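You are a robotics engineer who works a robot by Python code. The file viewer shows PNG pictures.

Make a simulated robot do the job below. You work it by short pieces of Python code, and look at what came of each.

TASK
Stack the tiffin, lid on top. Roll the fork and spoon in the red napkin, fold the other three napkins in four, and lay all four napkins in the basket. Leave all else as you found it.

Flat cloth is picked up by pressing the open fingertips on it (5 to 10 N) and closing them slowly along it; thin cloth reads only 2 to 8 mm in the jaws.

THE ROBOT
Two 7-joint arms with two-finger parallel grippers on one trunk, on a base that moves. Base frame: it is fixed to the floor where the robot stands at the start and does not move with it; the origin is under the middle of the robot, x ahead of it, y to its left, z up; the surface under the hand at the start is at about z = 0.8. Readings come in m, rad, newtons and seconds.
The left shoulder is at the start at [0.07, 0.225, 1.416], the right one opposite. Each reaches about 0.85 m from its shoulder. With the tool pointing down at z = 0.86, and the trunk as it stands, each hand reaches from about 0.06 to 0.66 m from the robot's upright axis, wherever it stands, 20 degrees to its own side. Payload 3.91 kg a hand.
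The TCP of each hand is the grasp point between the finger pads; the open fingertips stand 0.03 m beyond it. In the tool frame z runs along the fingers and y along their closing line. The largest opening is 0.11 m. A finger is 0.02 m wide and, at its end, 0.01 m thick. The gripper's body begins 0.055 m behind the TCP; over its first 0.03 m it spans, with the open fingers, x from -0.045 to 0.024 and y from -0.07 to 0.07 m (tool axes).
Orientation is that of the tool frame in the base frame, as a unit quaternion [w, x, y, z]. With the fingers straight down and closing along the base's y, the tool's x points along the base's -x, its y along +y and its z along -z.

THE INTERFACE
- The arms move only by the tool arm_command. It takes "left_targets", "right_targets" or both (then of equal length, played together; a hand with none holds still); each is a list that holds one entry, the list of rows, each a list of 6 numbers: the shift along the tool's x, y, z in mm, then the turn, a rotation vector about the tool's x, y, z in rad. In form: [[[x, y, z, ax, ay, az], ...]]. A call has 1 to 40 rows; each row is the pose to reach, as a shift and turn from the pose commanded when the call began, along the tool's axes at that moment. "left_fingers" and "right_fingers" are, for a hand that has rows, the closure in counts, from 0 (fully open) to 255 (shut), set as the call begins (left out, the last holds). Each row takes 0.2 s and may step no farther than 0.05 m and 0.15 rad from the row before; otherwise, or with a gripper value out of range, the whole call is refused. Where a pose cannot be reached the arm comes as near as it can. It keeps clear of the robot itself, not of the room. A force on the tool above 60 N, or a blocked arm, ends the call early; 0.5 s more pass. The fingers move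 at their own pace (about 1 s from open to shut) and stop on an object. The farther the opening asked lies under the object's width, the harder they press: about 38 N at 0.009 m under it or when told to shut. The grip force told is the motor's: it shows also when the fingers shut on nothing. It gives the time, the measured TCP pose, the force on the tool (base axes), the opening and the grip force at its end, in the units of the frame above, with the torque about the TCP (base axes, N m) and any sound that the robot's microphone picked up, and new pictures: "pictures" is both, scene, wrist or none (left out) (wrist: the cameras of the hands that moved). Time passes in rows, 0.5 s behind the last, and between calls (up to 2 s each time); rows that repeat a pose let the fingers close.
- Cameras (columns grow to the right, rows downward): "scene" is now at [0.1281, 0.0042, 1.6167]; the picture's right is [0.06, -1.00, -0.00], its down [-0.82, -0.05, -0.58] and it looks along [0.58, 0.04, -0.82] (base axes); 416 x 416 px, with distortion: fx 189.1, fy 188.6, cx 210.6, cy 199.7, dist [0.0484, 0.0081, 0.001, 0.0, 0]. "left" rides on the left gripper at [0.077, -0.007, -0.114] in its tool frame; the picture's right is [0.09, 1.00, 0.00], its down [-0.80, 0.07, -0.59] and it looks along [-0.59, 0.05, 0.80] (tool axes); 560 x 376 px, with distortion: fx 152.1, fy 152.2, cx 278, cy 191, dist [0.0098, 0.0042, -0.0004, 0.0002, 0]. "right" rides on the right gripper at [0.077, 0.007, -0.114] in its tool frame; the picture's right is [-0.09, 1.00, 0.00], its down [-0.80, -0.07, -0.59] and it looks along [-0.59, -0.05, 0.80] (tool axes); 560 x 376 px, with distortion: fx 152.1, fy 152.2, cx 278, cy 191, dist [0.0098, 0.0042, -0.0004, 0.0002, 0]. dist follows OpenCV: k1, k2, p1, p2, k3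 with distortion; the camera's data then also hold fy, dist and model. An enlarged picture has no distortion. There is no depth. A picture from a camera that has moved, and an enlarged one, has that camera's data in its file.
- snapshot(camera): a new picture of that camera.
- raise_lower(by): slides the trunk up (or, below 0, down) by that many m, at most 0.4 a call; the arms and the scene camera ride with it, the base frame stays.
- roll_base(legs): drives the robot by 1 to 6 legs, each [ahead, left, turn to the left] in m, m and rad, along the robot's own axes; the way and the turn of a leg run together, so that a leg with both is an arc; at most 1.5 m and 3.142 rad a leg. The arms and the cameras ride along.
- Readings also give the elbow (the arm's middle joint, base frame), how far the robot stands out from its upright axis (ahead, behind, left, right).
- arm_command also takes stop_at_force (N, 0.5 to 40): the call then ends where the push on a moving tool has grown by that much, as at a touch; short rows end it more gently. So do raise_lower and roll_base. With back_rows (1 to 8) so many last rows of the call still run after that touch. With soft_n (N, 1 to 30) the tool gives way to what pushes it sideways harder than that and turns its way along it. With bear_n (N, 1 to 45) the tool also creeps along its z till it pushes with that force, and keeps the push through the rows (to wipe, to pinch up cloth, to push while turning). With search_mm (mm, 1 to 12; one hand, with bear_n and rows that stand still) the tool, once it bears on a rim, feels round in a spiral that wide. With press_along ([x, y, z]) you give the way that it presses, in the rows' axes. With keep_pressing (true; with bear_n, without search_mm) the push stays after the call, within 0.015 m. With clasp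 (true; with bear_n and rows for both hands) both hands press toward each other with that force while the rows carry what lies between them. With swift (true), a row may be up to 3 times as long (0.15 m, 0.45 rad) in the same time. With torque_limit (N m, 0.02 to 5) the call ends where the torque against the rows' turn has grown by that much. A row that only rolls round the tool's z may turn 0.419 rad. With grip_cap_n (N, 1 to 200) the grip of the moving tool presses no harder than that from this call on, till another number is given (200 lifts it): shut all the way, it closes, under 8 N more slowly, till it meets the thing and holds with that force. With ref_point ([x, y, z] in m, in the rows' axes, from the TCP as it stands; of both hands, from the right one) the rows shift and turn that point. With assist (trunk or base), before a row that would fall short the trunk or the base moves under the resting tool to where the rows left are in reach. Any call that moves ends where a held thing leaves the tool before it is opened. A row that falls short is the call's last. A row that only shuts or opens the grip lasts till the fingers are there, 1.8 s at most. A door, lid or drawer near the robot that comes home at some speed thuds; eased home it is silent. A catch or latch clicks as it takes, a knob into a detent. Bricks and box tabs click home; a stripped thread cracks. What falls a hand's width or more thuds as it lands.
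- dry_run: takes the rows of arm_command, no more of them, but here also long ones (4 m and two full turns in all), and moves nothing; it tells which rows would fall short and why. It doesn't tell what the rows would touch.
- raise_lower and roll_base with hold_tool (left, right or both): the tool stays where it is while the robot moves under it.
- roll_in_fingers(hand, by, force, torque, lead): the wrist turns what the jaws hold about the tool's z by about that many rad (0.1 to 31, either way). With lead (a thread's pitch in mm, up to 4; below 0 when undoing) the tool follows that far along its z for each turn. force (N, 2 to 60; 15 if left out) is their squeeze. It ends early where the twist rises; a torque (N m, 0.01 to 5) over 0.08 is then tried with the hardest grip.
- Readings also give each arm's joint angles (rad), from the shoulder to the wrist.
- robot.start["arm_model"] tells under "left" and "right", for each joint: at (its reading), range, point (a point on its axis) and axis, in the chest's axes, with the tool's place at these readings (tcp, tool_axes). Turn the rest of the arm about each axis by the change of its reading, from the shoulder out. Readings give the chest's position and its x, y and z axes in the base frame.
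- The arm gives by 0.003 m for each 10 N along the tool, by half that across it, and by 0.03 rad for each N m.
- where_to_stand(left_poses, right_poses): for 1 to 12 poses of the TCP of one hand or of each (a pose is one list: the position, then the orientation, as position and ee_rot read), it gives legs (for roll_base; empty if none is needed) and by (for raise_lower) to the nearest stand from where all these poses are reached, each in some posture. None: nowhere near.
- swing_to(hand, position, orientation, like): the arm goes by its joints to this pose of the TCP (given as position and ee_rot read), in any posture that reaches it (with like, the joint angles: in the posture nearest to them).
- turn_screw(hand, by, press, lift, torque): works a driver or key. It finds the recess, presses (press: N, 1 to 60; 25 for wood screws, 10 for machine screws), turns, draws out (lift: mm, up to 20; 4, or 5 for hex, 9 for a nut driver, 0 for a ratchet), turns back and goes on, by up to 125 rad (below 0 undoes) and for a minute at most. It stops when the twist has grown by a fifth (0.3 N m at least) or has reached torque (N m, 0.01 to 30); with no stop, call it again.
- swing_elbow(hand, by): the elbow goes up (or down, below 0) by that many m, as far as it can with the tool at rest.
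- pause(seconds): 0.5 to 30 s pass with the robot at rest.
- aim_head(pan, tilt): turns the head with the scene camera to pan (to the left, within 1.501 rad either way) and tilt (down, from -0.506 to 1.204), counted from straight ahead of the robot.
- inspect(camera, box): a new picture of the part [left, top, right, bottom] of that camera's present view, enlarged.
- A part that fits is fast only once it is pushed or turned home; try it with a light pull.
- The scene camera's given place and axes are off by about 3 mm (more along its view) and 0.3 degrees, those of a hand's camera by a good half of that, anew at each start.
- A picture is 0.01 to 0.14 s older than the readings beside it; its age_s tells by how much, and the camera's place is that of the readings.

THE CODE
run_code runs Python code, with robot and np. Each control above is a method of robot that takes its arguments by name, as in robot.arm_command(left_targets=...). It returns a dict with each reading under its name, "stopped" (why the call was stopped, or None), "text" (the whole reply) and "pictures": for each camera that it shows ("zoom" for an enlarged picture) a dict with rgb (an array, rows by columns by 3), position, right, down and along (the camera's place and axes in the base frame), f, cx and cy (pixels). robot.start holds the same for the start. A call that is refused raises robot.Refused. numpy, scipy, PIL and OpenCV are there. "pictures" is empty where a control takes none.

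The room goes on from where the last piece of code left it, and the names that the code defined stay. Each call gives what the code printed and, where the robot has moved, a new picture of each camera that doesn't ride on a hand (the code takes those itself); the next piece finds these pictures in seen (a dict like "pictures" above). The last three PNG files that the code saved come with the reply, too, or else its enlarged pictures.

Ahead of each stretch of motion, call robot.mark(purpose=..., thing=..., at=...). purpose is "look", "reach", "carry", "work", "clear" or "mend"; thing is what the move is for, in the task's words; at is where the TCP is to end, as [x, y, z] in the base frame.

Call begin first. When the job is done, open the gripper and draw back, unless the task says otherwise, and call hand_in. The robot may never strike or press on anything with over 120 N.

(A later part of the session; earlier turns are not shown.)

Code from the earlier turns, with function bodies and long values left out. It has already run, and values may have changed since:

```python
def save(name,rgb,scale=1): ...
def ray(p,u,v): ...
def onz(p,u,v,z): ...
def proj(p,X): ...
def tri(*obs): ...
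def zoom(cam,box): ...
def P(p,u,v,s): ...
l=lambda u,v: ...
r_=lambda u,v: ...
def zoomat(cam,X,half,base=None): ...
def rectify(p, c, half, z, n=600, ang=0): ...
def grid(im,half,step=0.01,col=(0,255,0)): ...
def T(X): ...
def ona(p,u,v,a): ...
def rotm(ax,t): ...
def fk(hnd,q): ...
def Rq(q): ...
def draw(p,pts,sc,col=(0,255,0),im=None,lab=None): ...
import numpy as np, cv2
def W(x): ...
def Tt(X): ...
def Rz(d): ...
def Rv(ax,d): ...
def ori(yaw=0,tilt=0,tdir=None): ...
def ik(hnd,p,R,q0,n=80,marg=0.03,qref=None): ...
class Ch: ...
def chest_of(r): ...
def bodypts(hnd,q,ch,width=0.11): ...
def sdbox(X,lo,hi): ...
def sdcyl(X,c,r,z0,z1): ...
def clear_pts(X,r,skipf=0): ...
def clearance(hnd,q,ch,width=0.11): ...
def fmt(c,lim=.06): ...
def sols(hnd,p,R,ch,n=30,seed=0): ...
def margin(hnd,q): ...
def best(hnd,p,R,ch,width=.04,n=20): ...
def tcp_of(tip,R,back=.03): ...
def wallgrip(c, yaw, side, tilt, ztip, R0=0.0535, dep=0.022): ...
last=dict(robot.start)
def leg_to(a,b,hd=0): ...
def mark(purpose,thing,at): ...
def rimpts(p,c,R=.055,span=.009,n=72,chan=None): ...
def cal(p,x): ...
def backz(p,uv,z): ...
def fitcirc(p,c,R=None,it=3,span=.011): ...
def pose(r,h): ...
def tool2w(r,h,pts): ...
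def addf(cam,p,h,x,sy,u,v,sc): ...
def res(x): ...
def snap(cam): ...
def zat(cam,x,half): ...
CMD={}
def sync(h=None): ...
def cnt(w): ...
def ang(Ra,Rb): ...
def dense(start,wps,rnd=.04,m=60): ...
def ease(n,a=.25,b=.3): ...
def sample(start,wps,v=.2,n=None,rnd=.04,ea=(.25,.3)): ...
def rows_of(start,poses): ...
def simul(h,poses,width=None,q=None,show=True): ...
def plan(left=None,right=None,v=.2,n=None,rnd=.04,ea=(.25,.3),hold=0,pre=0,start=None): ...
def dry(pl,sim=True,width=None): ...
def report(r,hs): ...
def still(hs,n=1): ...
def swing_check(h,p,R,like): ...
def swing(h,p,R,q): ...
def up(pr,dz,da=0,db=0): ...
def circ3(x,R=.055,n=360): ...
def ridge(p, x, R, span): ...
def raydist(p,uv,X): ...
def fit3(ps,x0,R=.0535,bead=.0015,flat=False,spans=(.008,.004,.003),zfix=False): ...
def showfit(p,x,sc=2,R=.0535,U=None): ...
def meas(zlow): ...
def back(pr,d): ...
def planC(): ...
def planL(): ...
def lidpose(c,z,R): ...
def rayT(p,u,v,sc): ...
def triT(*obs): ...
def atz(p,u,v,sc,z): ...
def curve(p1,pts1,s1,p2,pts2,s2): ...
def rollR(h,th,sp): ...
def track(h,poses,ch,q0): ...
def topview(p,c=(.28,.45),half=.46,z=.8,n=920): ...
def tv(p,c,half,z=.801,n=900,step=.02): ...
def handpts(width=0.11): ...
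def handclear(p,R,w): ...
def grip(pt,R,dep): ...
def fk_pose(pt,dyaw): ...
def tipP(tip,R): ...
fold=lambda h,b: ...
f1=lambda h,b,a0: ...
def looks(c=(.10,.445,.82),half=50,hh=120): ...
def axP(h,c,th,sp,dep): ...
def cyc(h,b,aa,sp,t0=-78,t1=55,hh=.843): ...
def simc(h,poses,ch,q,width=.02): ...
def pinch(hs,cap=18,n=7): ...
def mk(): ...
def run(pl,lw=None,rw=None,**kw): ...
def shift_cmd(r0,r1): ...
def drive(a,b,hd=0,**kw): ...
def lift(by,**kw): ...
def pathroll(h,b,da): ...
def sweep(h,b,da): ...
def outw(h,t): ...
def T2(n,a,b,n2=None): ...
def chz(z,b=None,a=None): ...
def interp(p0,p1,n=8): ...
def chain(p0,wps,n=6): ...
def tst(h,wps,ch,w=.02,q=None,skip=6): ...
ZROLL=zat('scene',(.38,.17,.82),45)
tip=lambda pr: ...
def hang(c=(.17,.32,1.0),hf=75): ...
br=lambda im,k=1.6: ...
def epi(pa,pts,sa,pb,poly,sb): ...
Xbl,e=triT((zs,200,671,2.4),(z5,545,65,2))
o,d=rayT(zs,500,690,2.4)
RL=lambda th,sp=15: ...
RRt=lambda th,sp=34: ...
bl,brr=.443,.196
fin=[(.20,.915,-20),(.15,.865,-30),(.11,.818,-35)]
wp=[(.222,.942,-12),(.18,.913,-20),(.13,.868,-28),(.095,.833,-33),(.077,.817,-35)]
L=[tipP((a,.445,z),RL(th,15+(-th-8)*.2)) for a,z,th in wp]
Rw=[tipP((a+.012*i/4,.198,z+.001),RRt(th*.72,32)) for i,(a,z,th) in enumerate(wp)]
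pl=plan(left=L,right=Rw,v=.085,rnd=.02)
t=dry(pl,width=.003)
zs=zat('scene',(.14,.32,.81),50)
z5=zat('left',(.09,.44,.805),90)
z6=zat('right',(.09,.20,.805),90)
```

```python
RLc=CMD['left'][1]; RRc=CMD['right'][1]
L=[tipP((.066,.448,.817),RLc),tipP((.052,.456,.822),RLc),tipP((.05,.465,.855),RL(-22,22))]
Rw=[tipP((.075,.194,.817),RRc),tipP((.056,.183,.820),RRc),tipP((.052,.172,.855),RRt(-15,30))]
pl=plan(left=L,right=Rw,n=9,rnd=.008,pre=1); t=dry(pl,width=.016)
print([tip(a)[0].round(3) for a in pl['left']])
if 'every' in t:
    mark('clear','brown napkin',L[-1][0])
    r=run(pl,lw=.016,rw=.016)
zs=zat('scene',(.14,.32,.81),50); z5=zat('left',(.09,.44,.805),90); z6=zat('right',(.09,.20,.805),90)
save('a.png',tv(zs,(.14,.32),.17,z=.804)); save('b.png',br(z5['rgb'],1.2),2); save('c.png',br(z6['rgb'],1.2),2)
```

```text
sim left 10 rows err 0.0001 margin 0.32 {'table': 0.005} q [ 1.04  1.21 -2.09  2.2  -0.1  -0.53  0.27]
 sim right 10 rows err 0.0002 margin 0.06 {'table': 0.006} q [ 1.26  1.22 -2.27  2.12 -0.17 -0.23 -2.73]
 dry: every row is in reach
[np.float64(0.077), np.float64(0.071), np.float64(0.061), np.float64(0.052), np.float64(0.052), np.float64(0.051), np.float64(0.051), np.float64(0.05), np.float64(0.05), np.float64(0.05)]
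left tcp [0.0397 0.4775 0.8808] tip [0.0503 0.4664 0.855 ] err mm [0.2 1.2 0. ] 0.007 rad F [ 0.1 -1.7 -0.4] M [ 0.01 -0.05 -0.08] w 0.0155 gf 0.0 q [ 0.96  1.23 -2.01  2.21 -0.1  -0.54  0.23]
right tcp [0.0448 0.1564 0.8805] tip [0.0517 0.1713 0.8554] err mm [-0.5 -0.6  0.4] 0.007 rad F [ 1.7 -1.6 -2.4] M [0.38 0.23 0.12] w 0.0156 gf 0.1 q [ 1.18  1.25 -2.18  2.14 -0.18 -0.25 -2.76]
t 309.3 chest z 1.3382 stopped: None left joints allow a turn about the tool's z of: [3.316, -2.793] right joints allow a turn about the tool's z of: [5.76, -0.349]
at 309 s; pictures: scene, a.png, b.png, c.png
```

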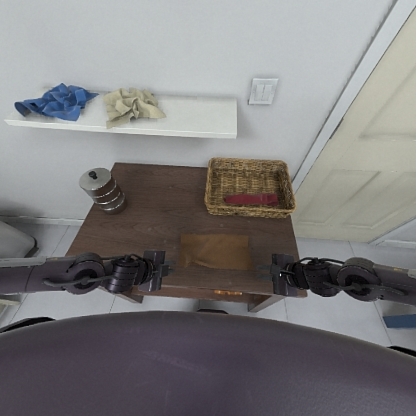

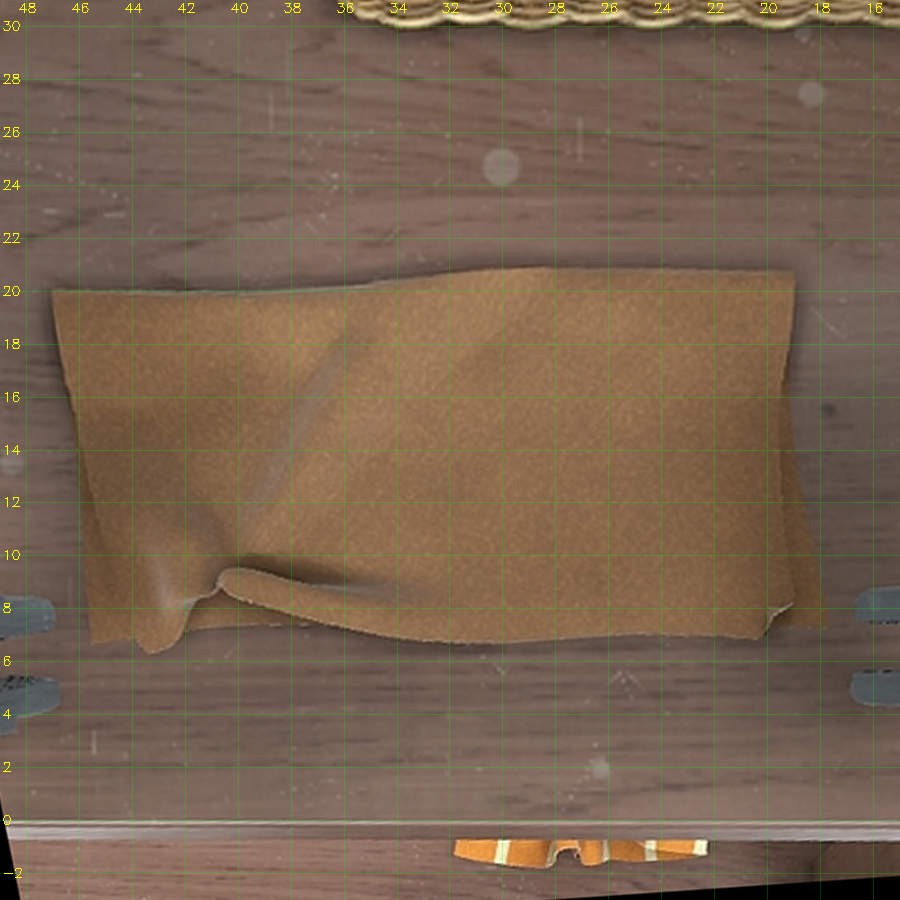

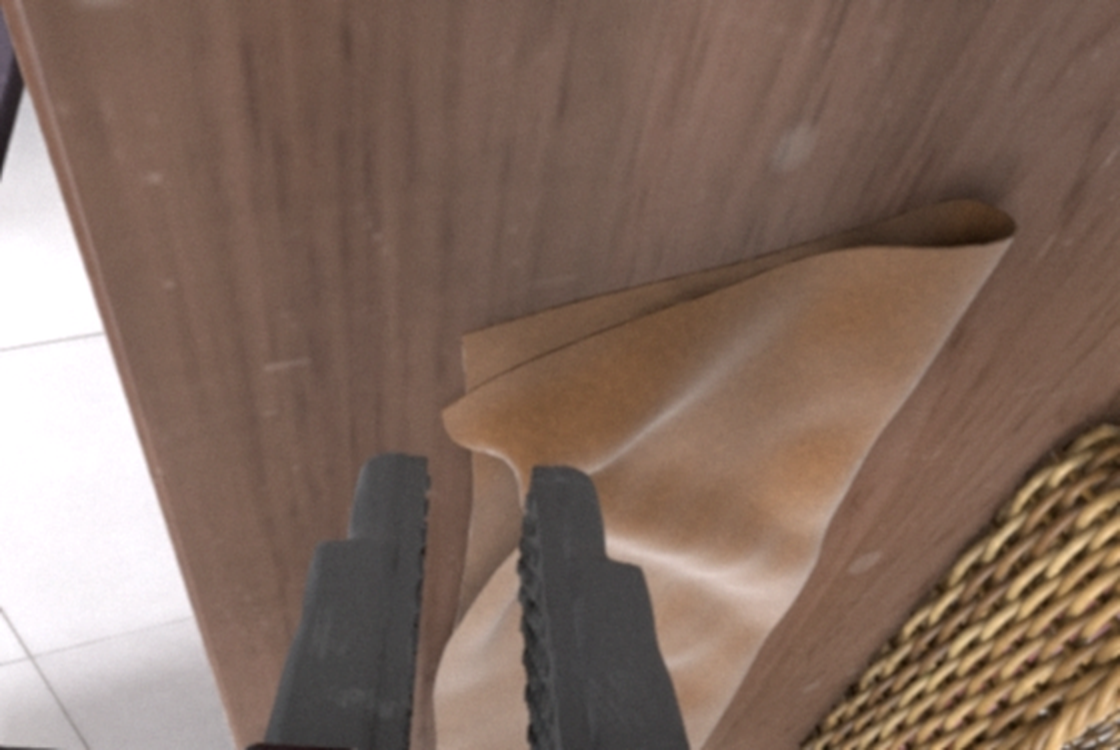

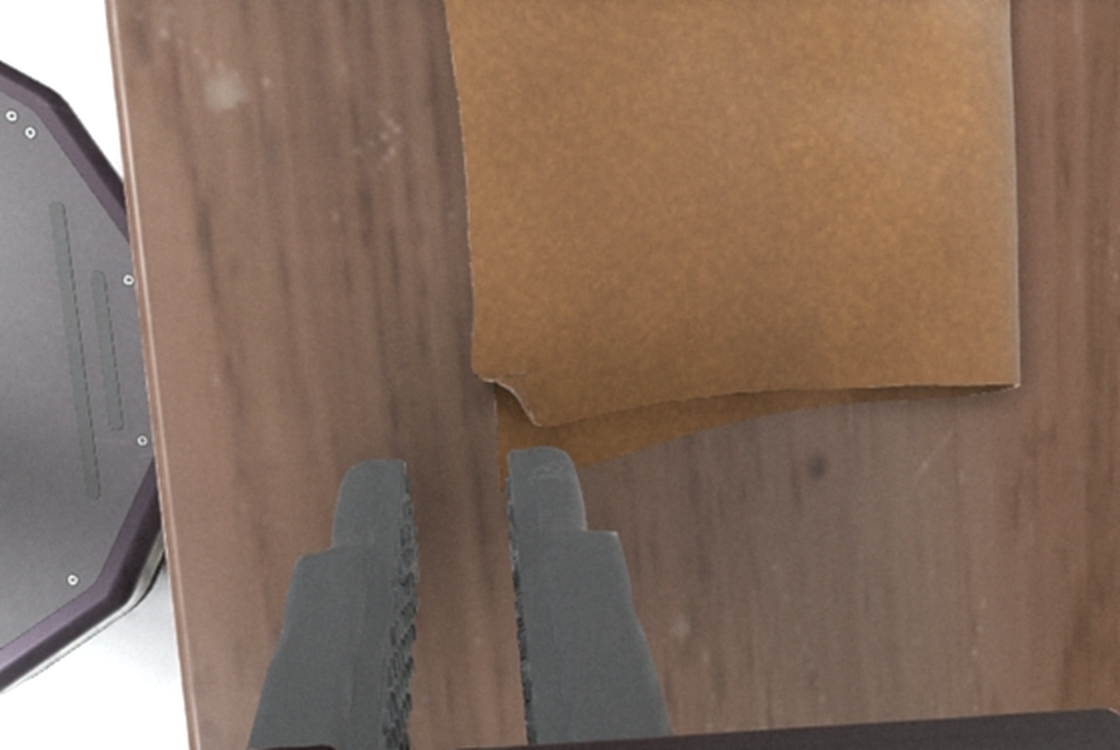

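```python
hd=5
RN=ori(180+hd,28,hd); RF=ori(180+hd,7,180+hd)
GN=tipP((.098,.3195,.8115),RN); GF=tipP((.180,.3275,.8085),RF)
L=[tipP((.10,.43,.885),Rv([0,1,0],-8)@ori(-120,10,-90)),up(GF,.05,.003,.015),up(GF,.015),GF]
Rw=[tipP((.065,.215,.875),ori(240,25,60)),up(GN,.04,-.02,-.012),back(GN,.016),GN]
pl=plan(left=L,right=Rw,v=.16,rnd=.025); t=dry(pl,width=.04)
```

```text
sim left 23 rows err 0.0002 margin 0.31 {'table': 0.007, 'basket': 0.036} q [ 1.28  0.05 -2.    1.1  -1.09  0.05 -0.39]
 sim right 23 rows err 0.0002 margin 0.29 {'table': 0.007} q [ 0.78  0.43 -1.72  1.78 -0.67 -1.2  -0.86]
 dry: every row is in reach
at 309 s; pictures: scene
```

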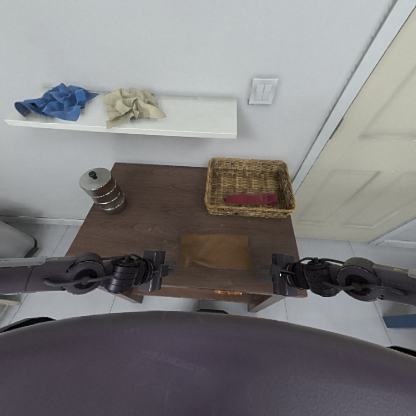

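```python
from scipy.spatial import cKDTree
def boxpts(lo,hi,s=.008):
    g=[np.linspace(l,h,max(2,int((h-l)/s)+1)) for l,h in zip(lo,hi)]
    return np.stack(np.meshgrid(*g),-1).reshape(-1,3)
def handpts(w):
    cyl=np.array([[.048*np.cos(t),.048*np.sin(t),z] for t in np.linspace(0,2*np.pi,30) for z in np.linspace(-.27,-.115,16)])
    return np.concatenate([boxpts([-.045,-.06,-.115],[.024,.06,-.055]),cyl,boxpts([.065,-.022,-.15],[.108,.022,-.105]),boxpts([.04,-.008,-.14],[.07,.008,-.125]),boxpts([-.01,-w/2-.015,-.055],[.01,w/2+.015,.03])])
def gap(pl,w=.04):
    H=handpts(w); o=[]
    for (p1,R1),(p2,R2) in zip(pl['left'],pl['right']):
        o.append(cKDTree(H@R1.T+p1).query(H@R2.T+p2)[0].min())
    return np.round(o,3)
print(gap(pl))
```

```text
[0.26  0.25  0.238 0.222 0.204 0.182 0.159 0.137 0.118 0.1   0.084 0.069 0.058 0.05  0.045 0.044 0.044 0.045 0.046 0.04  0.032 0.026 0.023]
at 309 s; pictures: none, as the robot has not moved
```

```python
mark('reach','brown napkin',GF[0])
r=run(pl,lw=.04,rw=.04)
zs=zat('scene',(.14,.32,.81),50); z5=zat('left',(.18,.327,.805),90)
save('a.png',zs['rgb'],2.2); save('b.png',br(z5['rgb'],1.2),2)
```

```text
left tcp [0.1831 0.3275 0.8384] tip [0.1794 0.3271 0.8086] err mm [-0.6 -0.3  0.1] 0.005 rad F [0.7 0.2 2.2] M [-0.14  0.13  0.16] w 0.0405 gf 0.0 q [ 1.29  0.06 -2.    1.14 -1.09  0.04 -0.37]
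right tcp [0.0833 0.3172 0.8379] tip [0.0973 0.3183 0.8114] err mm [-0.7 -1.1 -0.1] 0.002 rad F [0.4 1.5 1. ] M [-0.22  0.15  0.07] w 0.0406 gf 0.0 q [ 0.77  0.44 -1.72  1.8  -0.65 -1.22 -0.88]
t 314.3 chest z 1.3389 stopped: None left joints allow a turn about the tool's z of: [2.967, -3.84] right joints allow a turn about the tool's z of: [5.236, -3.316]
at 314 s; pictures: scene, a.png, b.png
```

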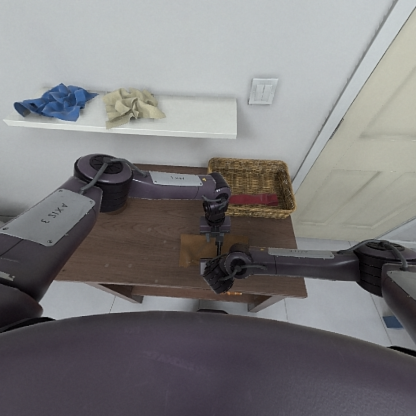

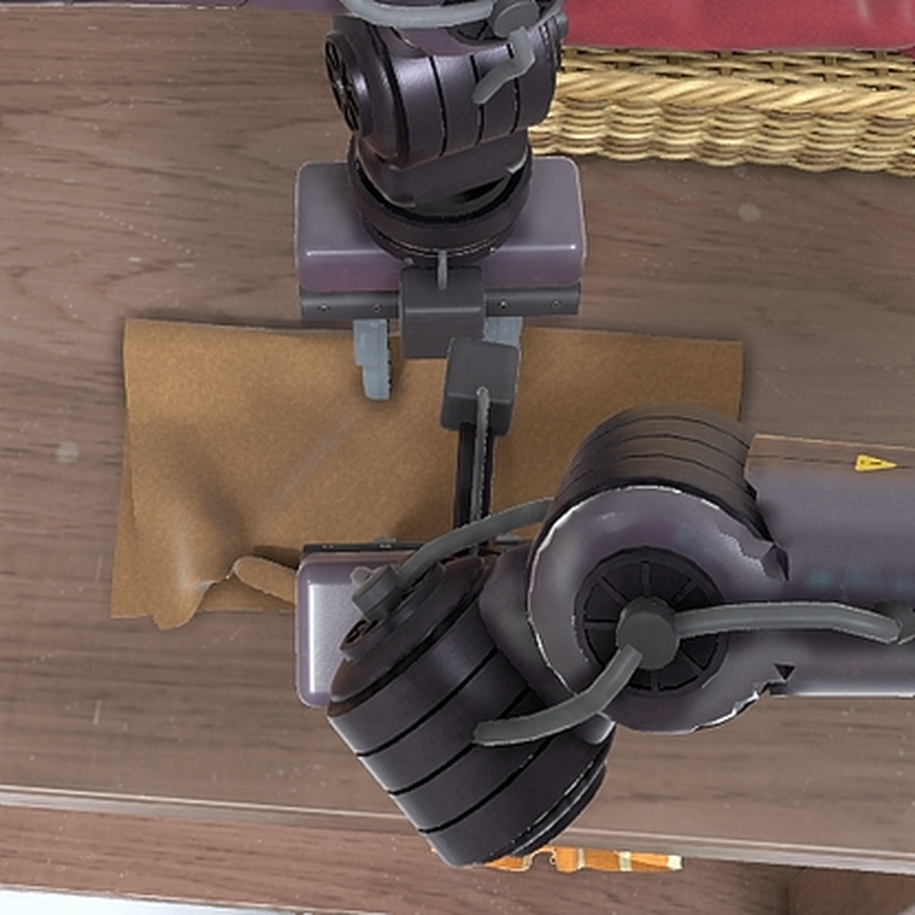

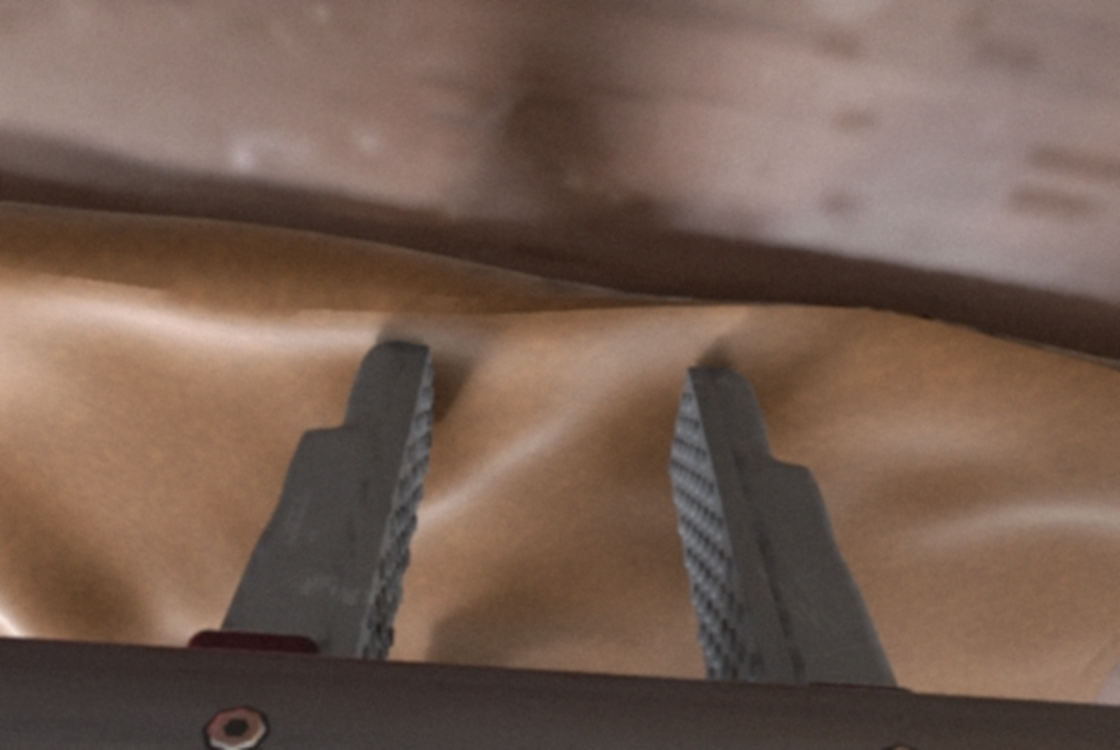

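```python
r=pinch(['left','right'],cap=22)
zs=zat('scene',(.14,.32,.81),50); z5=zat('left',(.18,.327,.805),90); z6=zat('right',(.10,.32,.805),90)
save('a.png',zs['rgb'],2.2); save('b.png',br(z5['rgb'],1.2),2); save('c.png',br(z6['rgb'],1.2),2)
```

```text
left tcp [0.1827 0.3272 0.8342] tip [0.1791 0.3268 0.8044] err mm [-0.9 -0.6 -4.1] 0.005 rad F [-0.1  0.1  3.1] M [-0.01  0.02  0.22] w 0.0405 gf 0.0 q [ 1.28  0.06 -2.01  1.12 -1.08  0.04 -0.38]
right tcp [0.0861 0.3177 0.8332] tip [0.1002 0.3189 0.8068] err mm [ 2.6  0.1 -4.7] 0.004 rad F [-0.1  0.8  2.3] M [-0.11  0.22 -0.05] w 0.0406 gf 0.0 q [ 0.78  0.43 -1.74  1.78 -0.62 -1.2  -0.88]
t 315.4 chest z 1.3389 stopped: None left joints allow a turn about the tool's z of: [2.967, -3.84] right joints allow a turn about the tool's z of: [5.236, -3.316]
  (synced left )
  (synced right )
left tcp [0.1824 0.3269 0.8335] tip [0.1787 0.3265 0.8037] err mm [-0.3 -0.3 -0.7] 0.003 rad F [-0.5 -1.1  5.7] M [ 0.05 -0.09  0.06] w 0.0026 gf 24.0 q [ 1.28  0.05 -2.01  1.11 -1.08  0.04 -0.39]
right tcp [0.0883 0.3184 0.8329] tip [0.1024 0.3197 0.8065] err mm [ 2.2  0.7 -0.3] 0.002 rad F [2.  0.3 6.1] M [ 0.04  0.24 -0.09] w 0.0099 gf 21.3 q [ 0.79  0.43 -1.74  1.77 -0.62 -1.2  -0.88]
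t 318.8 chest z 1.3389 stopped: None left joints allow a turn about the tool's z of: [2.967, -3.84] right joints allow a turn about the tool's z of: [5.061, -3.316]
  (synced left )
  (synced right )
at 319 s; pictures: scene, a.png, b.png, c.png
```

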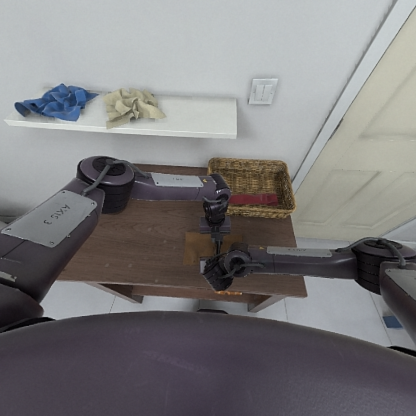

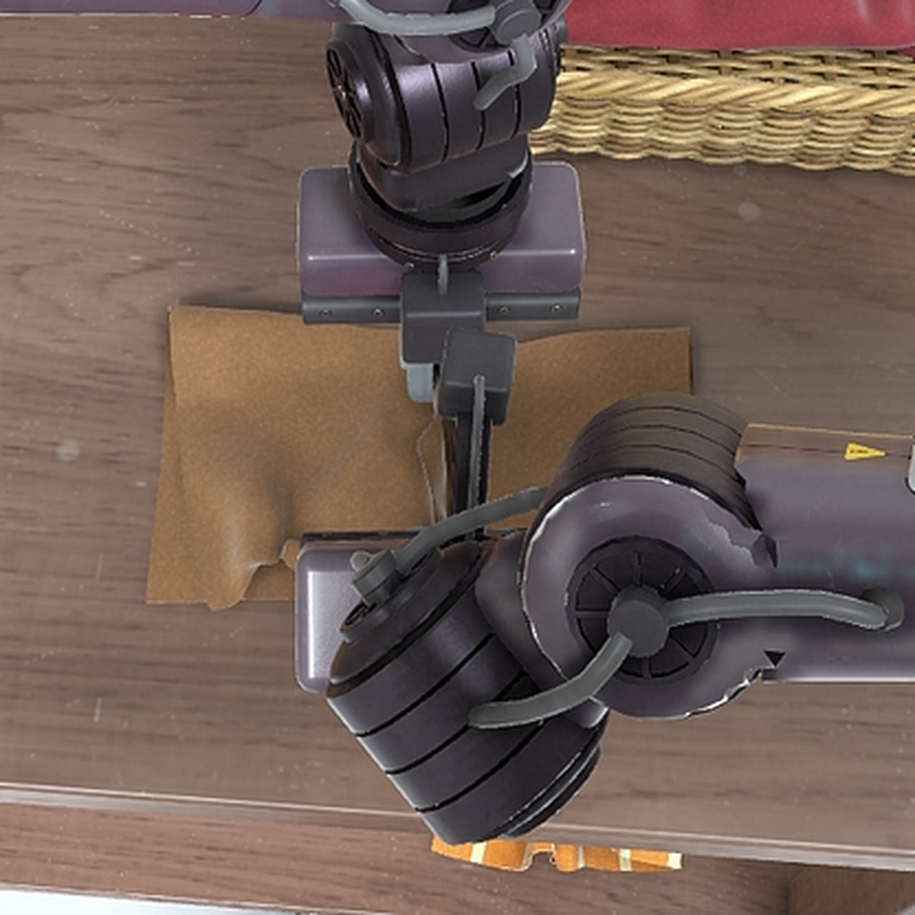

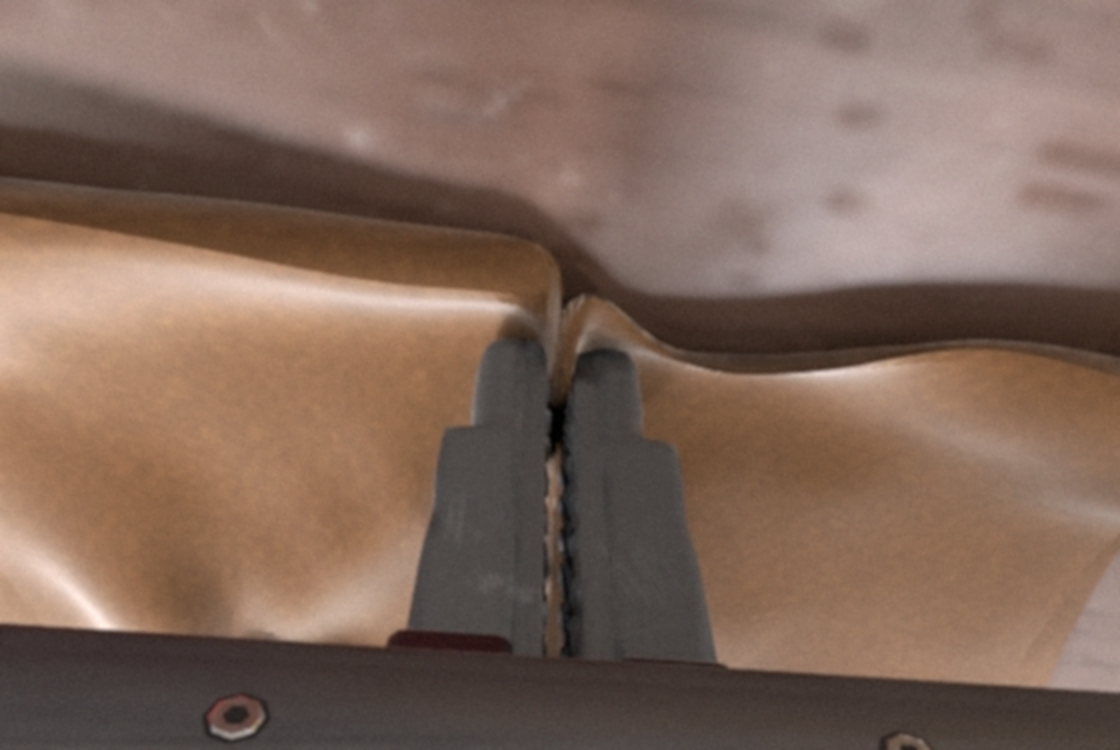

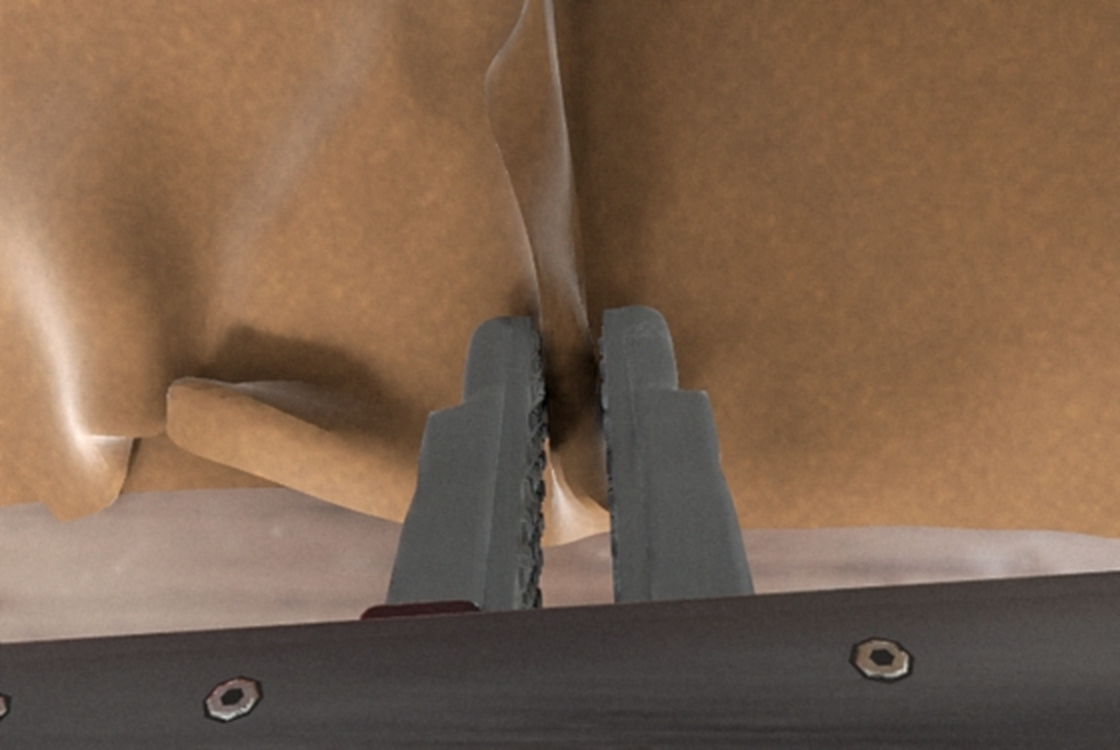

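```python
save('a.png',tv(ZROLL,(.43,.19),.2,z=.808))
P0={h:(tip(CMD[h]),CMD[h][1]) for h in CMD}; C0=(P0['left'][0]+P0['right'][0])/2; d0=P0['left'][0]-P0['right'][0]; PS0=np.degrees(np.arctan2(d0[1],d0[0])); print(C0,d0,PS0)
def pair(c,psi,th,spread=0):
    ax=[np.cos(np.radians(psi)),np.sin(np.radians(psi)),0]; M=Rv(ax,th)@Rz(psi-PS0)
    return {h:tipP(np.array(c)+M@(P0[h][0]-C0)+np.array(ax)*spread/2*(1 if h=='left' else -1),M@P0[h][1]) for h in P0}
def pplan(ws,**kw):
    ps=[pair(*w) for w in ws]; return plan(left=[p['left'] for p in ps],right=[p['right'] for p in ps],**kw)
ws=[(C0+[0,0,.03],PS0,0),((.16,.32,.92),15,0),((.20,.30,1.01),55,-8),((.26,.28,1.06),86,-25),((.40,.27,1.035),90,-52),((.50,.27,.975),90,-58)]
pl=pplan(ws,v=.17,ea=(.25,.2)); t=dry(pl,width=.003); print(gap(pl,.003))
```

```text
[0.1405 0.3231 0.8051] [ 0.0762  0.0068 -0.0027] 5.132468414285946
Traceback (most recent call last):
  File "code144", line 9, in <module>
    pl=pplan(ws,v=.17,ea=(.25,.2)); t=dry(pl,width=.003); print(gap(pl,.003))
                                      ~~~^^^^^^^^^^^^^^^
IndexError: index 3 is out of bounds for axis 1 with size 3
at 319 s; pictures: a.png
```

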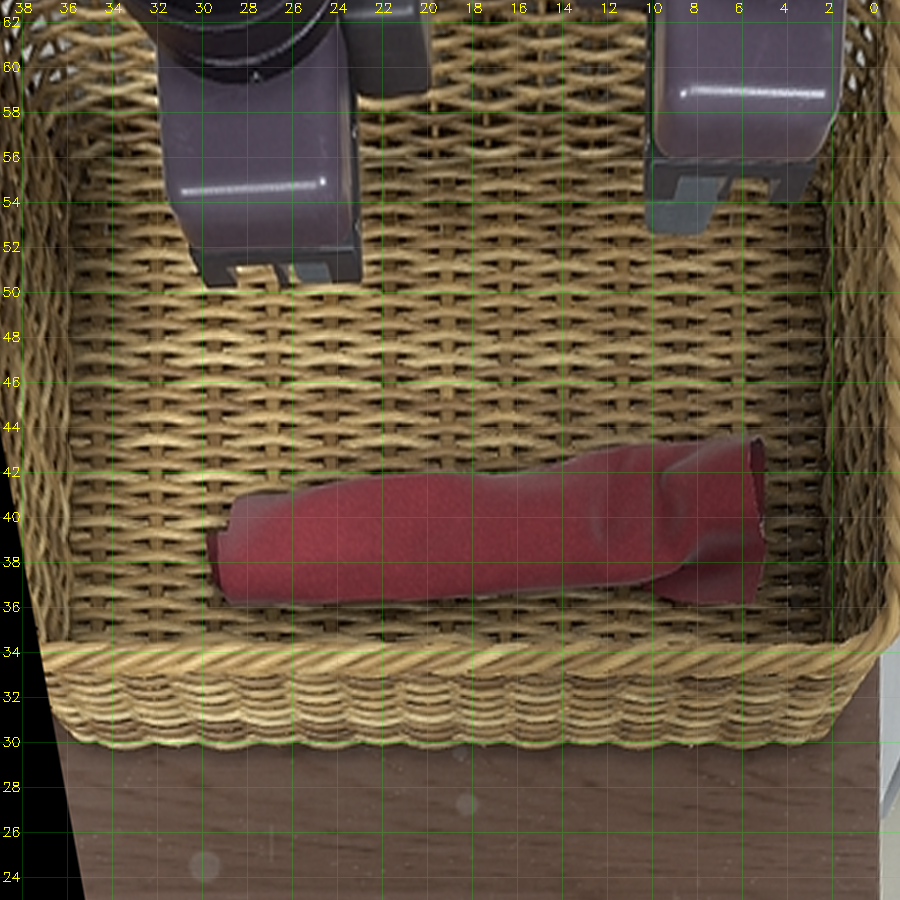

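```python
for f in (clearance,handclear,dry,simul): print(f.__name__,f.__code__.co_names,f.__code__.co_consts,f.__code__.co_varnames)
import gc,types
for o_ in gc.get_objects():
    if isinstance(o_,types.FunctionType) and o_.__name__ in('handpts','boxpts','gap','pair','chain','interp','tip','hang','tst'): print(o_,o_.__code__.co_filename)
```

```text
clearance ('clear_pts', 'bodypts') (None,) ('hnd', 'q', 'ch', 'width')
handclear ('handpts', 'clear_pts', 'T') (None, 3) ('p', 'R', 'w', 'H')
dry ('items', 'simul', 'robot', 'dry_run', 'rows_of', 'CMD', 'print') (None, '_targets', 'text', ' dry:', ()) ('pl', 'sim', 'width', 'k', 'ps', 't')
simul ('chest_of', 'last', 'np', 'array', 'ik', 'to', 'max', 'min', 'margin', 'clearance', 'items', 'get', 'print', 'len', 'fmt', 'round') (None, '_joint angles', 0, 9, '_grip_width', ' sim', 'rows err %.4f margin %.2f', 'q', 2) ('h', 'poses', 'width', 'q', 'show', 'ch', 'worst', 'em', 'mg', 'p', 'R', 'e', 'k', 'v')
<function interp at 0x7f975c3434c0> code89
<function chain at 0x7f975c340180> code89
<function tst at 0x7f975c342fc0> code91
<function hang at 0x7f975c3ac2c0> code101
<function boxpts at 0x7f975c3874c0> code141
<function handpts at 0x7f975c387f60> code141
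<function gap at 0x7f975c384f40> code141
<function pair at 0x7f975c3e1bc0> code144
at 319 s; pictures: none, as the robot has not moved
```

```python
def shell(lo,hi,s=.012):
    P_=boxpts(lo,hi,s); m=(np.isclose(P_,lo)|np.isclose(P_,hi)).any(1); return P_[m]
def handpts(w):
    cyl=np.array([[.046*np.cos(t),.046*np.sin(t),z] for t in np.linspace(0,2*np.pi,16,endpoint=False) for z in np.linspace(-.22,-.115,6)])
    yb=max(.056,w/2+.015)
    P_=np.concatenate([shell([-.024,-yb,-.115],[.024,yb,-.055]),shell([-.046,-.016,-.11],[-.024,.016,-.055]),cyl,shell([.07,-.018,-.145],[.105,.018,-.108]),boxpts([.04,0,-.135],[.07,0,-.135],.01)]+[shell(*sorted_) for sg in (1,-1) for sorted_ in [([-.009,min(sg*w/2,sg*(w/2+.009)),.015],[.009,max(sg*w/2,sg*(w/2+.009)),.03]),([-.01,min(sg*w/2,sg*(w/2+.015)),-.055],[.01,max(sg*w/2,sg*(w/2+.015)),.015])]])
    return np.c_[P_,np.zeros(len(P_))]
def gap(pl,w=.04):
    H=handpts(w)[:,:3]
    return np.round([cKDTree(H@R1.T+p1).query(H@R2.T+p2)[0].min() for (p1,R1),(p2,R2) in zip(pl['left'],pl['right'])],3)
print(len(handpts(.02)),clearance('left',np.array(last['left_joint angles']),chest_of(last),.003),clearance('right',np.array(last['right_joint angles']),chest_of(last),.01))
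t=dry(pl,width=.003); print(gap(pl,.003))
```

```text
444 {'table': 0.00442603824731802, 'shelf': 0.12679581834558507, 'wall': 0.29758726858701506, 'stack': 0.3234211617403673, 'basket': 0.03550611481681548} {'table': 0.0033994964105156233, 'shelf': 0.3017321275196416, 'wall': 0.4726064639130381, 'stack': 0.42558152283675565, 'basket': 0.17208074901143866}
 sim left 30 rows err 0.0001 margin 0.16 {'table': 0.013, 'shelf': 0.021, 'basket': 0.044} q [ 1.36  0.09 -1.98  0.92 -0.26 -0.56  0.6 ]
 sim right 30 rows err 0.0002 margin 0.03 {'table': 0.012} q [ 1.2   0.52 -1.72  1.06 -0.04 -0.03 -2.97]
 dry: every row is in reach
[0.025 0.025 0.025 0.024 0.024 0.024 0.023 0.021 0.02  0.019 0.02  0.021 0.023 0.023 0.022 0.022 0.022 0.022 0.024 0.025 0.025 0.025 0.025 0.025
 0.025 0.025 0.025 0.025 0.025 0.025]
at 319 s; pictures: scene
```

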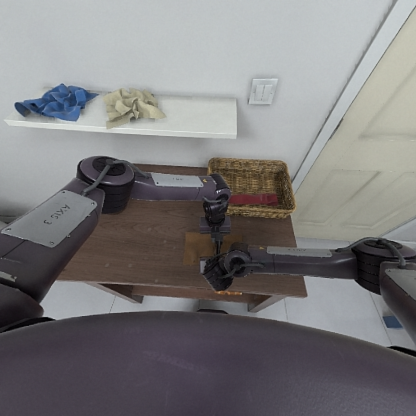

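```python
ws=[(C0+[0,0,.03],PS0,0),((.16,.32,.92),15,0),((.20,.30,1.01),55,-8),((.245,.28,1.055),86,-22)]
pl=pplan(ws,v=.15,ea=(.3,.25)); t=dry(pl,width=.003)
print([round(float(np.linalg.norm(tip(a)-tip(b))),3) for a,b in zip(pl['left'],pl['right'])],[round(float(tip(a)[2]),3) for a in pl['left']][:5])
if 'every' in t:
    mark('work','brown napkin',pl['left'][-1][0])
    r=run(pl)
```

```text
sim left 24 rows err 0.0002 margin 0.14 {'table': 0.011, 'basket': 0.042} q [ 1.53  0.4  -1.56  1.76 -1.33 -0.36  1.21]
 sim right 24 rows err 0.0002 margin 0.09 {'table': 0.011} q [ 0.89  0.84 -0.88  1.98 -1.23 -0.37 -2.35]
 dry: every row is in reach
[0.077, 0.077, 0.076, 0.076, 0.076, 0.076, 0.075, 0.074, 0.072, 0.071, 0.071, 0.072, 0.073, 0.074, 0.075, 0.075, 0.074, 0.073, 0.073, 0.074, 0.075, 0.076, 0.076, 0.077] [0.813, 0.825, 0.839, 0.857, 0.878]
left tcp [0.2368 0.3221 1.0798] tip [0.2477 0.3176 1.0522] err mm [-0.5 -0.6 -1.5] 0.004 rad F [ 0.  -3.6 -0.4] M [ 0.04  0.1  -0.14] w 0.0026 gf 23.5 q [ 1.63  0.39 -1.67  1.8  -1.27 -0.31  1.27]
right tcp [0.2317 0.2268 1.0772] tip [0.2427 0.2404 1.0528] err mm [ 0.8 -1.6 -3.6] 0.004 rad F [ 1.1  1.  -0.9] M [0.22 0.16 0.07] w 0.0099 gf 21.7 q [ 1.02  0.91 -1.06  2.02 -1.13 -0.31 -2.3 ]
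t 324.0 chest z 1.337 stopped: None left joints allow a turn about the tool's z of: [4.712, -1.745] right joints allow a turn about the tool's z of: [5.411, -0.698]
at 324 s; pictures: scene
```

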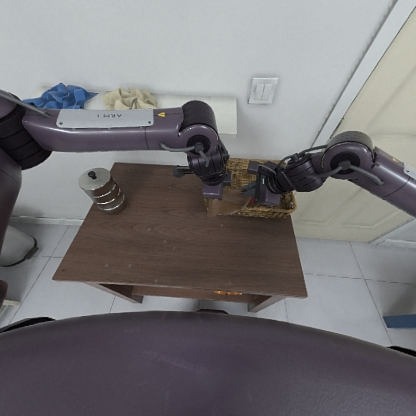

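```python
zs=zat('scene',(.245,.28,.99),36); z5=zat('left',(.245,.29,.99),80); z6=zat('right',(.245,.27,.99),90)
save('a.png',zs['rgb'],2.2); save('b.png',br(z5['rgb'],1.3),2); save('c.png',br(z6['rgb'],1.2),2)
```

```text
at 325 s; pictures: a.png, b.png, c.png
```

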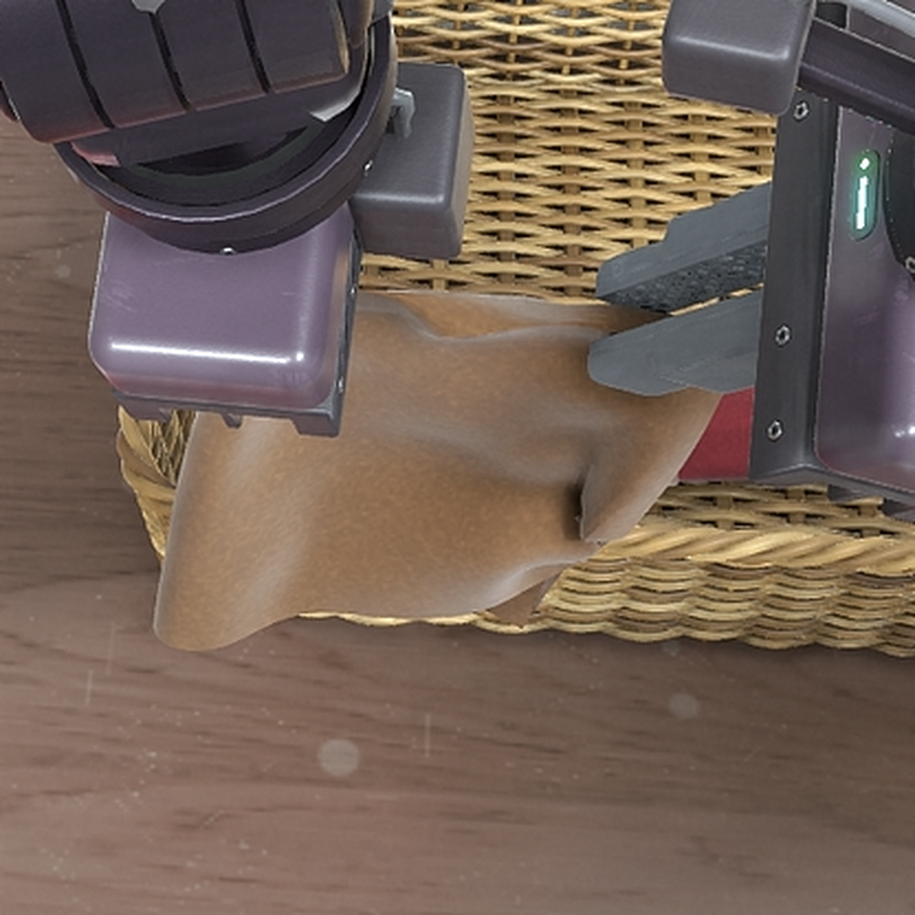

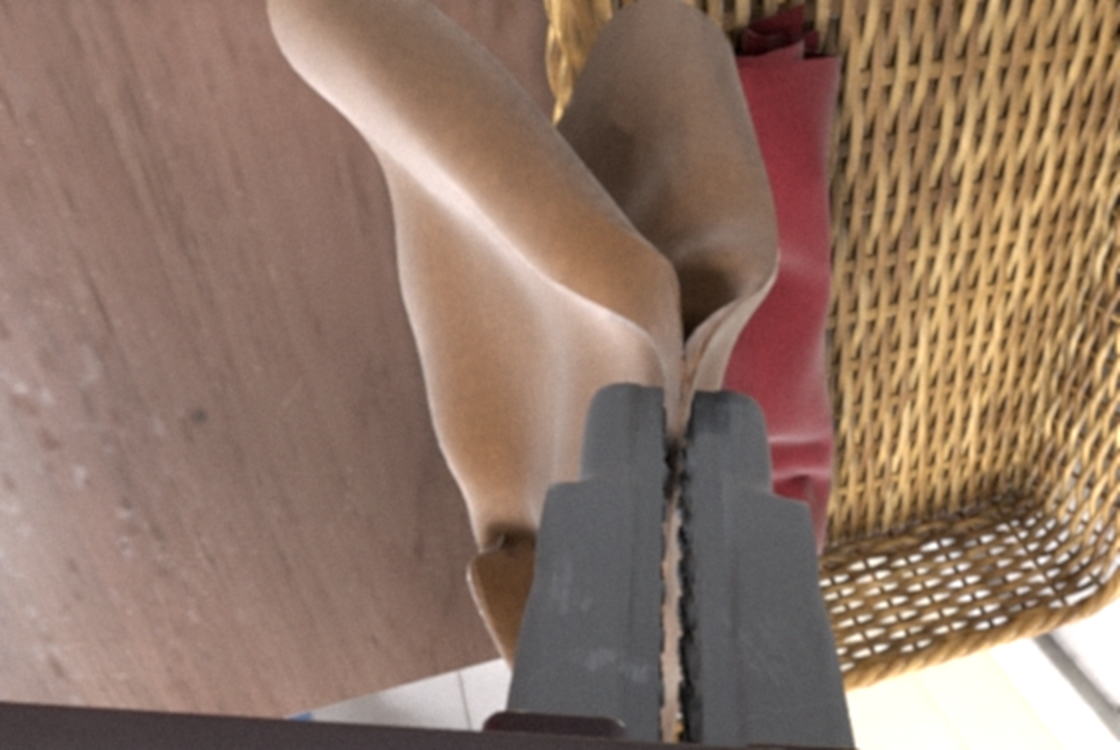

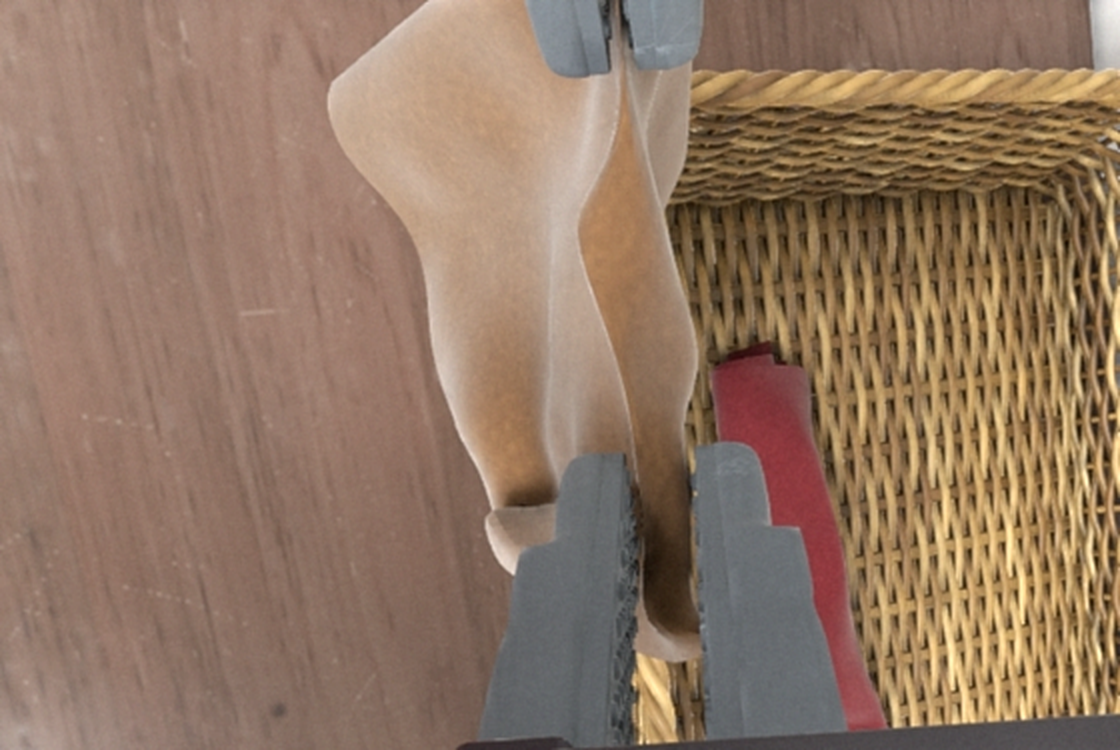

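```python
z5=zat('left',(.245,.29,.97),110)
save('b.png',br(z5['rgb'],1.3),2)
print(triT((zs,160,635,2.2),(z6,332,92,2)))
o,d=rayT(zs,520,625,2.2); print([o+d*(z-o[2])/d[2] for z in (.96,.94,.92)])
o,d=rayT(zs,400,617,2.2); print([o+d*(z-o[2])/d[2] for z in (.98,.96,.94,.92)])
for cb in (.275,):
    ws=[((.40,cb,1.03),90,-48),((.52,cb,.975),90,-54),((.55,cb,.945),90,-54),((.52,cb,.915),90,-50),((.47,cb,.868),90,-40),((.425,cb,.826),90,-28)]
    pl=pplan(ws,v=.14,rnd=.015); t=dry(pl,width=.01)
```

```text
(array([0.2124, 0.3549, 0.935 ]), [0.0022, 0.0022])
[array([0.2094, 0.2566, 0.96  ]), array([0.2213, 0.2544, 0.94  ]), array([0.2333, 0.2521, 0.92  ])]
[array([0.1977, 0.2907, 0.98  ]), array([0.2097, 0.2896, 0.96  ]), array([0.2217, 0.2885, 0.94  ]), array([0.2336, 0.2874, 0.92  ])]
 sim left 23 rows err 0.0002 margin 0.20 {'table': 0.017, 'shelf': 0.008, 'wall': 0.046, 'basket': 0.006} q [ 1.18 -0.14 -1.96  0.43 -0.61 -0.1   0.64]
 sim right 23 rows err 0.0002 margin 0.03 {'table': 0.017, 'shelf': 0.045, 'wall': 0.045, 'basket': 0.009} q [ 1.1   0.32 -1.7   0.72 -0.43  0.2  -2.82]
 dry: every row is in reach
at 325 s; pictures: scene, b.png
```

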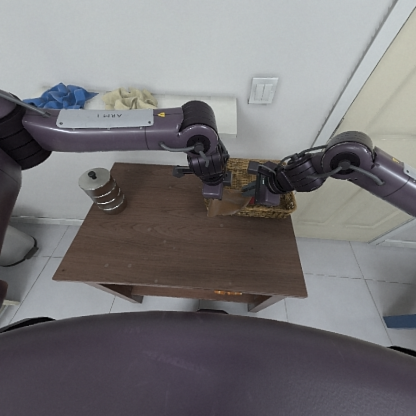

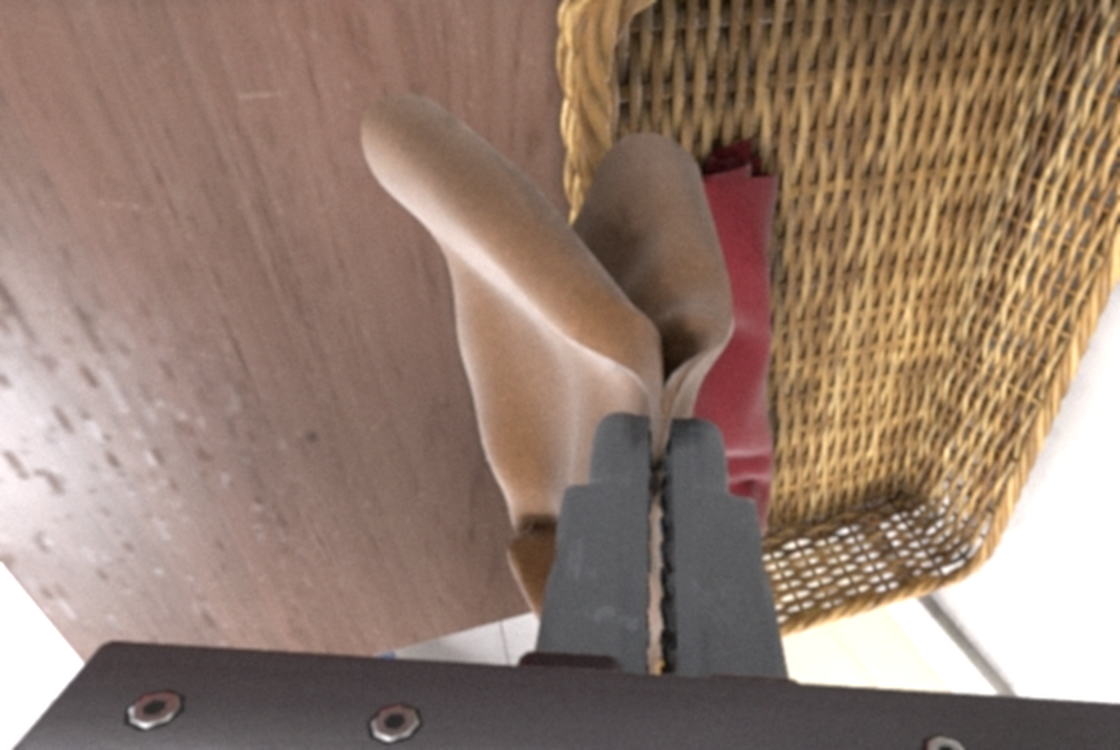

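```python
def pplan2(ws,**kw):
    return plan(left=[pair(c,ps,tl_)['left'] for c,ps,tl_,tr_ in ws],right=[pair(c,ps,tr_)['right'] for c,ps,tl_,tr_ in ws],**kw)
cb=.272
wsA=[((.33,cb,1.04),90,-45,-38),((.43,cb,1.0),90,-64,-50),((.525,cb,.96),90,-66,-52),((.552,cb,.938),90,-65,-52)]
wsB=[((.515,cb,.918),90,-58,-50),((.47,cb,.872),90,-44,-42),((.422,cb,.826),90,-29,-29)]
pl=pplan2(wsA+wsB,v=.14,rnd=.015); t=dry(pl,width=.01); print(gap(pl,.01))
q=np.array(last['left_joint angles'])
for i in range(0,len(pl['left'])):
    r_=simc('left',pl['left'][i:i+1],chest_of(last),q,.01); print(tip(pl['left'][i]).round(3),r_[2])
```

```text
sim left 28 rows err 0.0002 margin 0.21 {'table': 0.017, 'shelf': 0.049, 'wall': 0.048, 'basket': 0.008} q [ 1.21 -0.13 -2.1   0.52 -0.57 -0.07  0.79]
 sim right 28 rows err 0.0002 margin 0.03 {'table': 0.017, 'shelf': 0.055, 'wall': 0.044, 'basket': 0.009} q [ 1.09  0.35 -1.69  0.77 -0.42  0.17 -2.84]
 dry: every row is in reach
[0.025 0.025 0.026 0.027 0.026 0.027 0.025 0.023 0.025 0.025 0.026 0.028 0.029 0.029 0.029 0.029 0.028 0.028 0.026 0.025 0.026 0.025 0.025 0.025
 0.025 0.025 0.025 0.025]
[0.253 0.317 1.052] {}
[0.26  0.317 1.051] {}
[0.269 0.316 1.049] {}
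[0.279 0.315 1.047] {}
[0.291 0.314 1.045] {}
[0.305 0.313 1.043] {}
[0.321 0.311 1.041] {}
[0.341 0.31  1.035] {}
[0.365 0.31  1.025] {}
[0.39  0.31  1.016] {'shelf': 0.049}
[0.415 0.31  1.006] {}
[0.439 0.31  0.996] {}
[0.464 0.31  0.985] {}
[0.49  0.31  0.975] {}
[0.515 0.31  0.964] {}
[0.538 0.31  0.95 ] {'basket': 0.044}
[0.545 0.31  0.934] {'wall': 0.048, 'basket': 0.031}
[0.522 0.31  0.92 ] {'basket': 0.029}
[0.505 0.31  0.905] {'basket': 0.025}
[0.49 0.31 0.89] {'basket': 0.022}
[0.476 0.31  0.876] {'basket': 0.016}
[0.464 0.31  0.864] {'basket': 0.012}
[0.453 0.31  0.854] {'table': 0.044, 'basket': 0.01}
[0.444 0.31  0.845] {'table': 0.036, 'basket': 0.01}
[0.436 0.31  0.838] {'table': 0.029, 'basket': 0.01}
[0.43  0.31  0.832] {'table': 0.024, 'basket': 0.009}
[0.426 0.31  0.828] {'table': 0.02, 'basket': 0.008}
[0.423 0.31  0.825] {'table': 0.017, 'basket': 0.008}
at 325 s; pictures: scene
```

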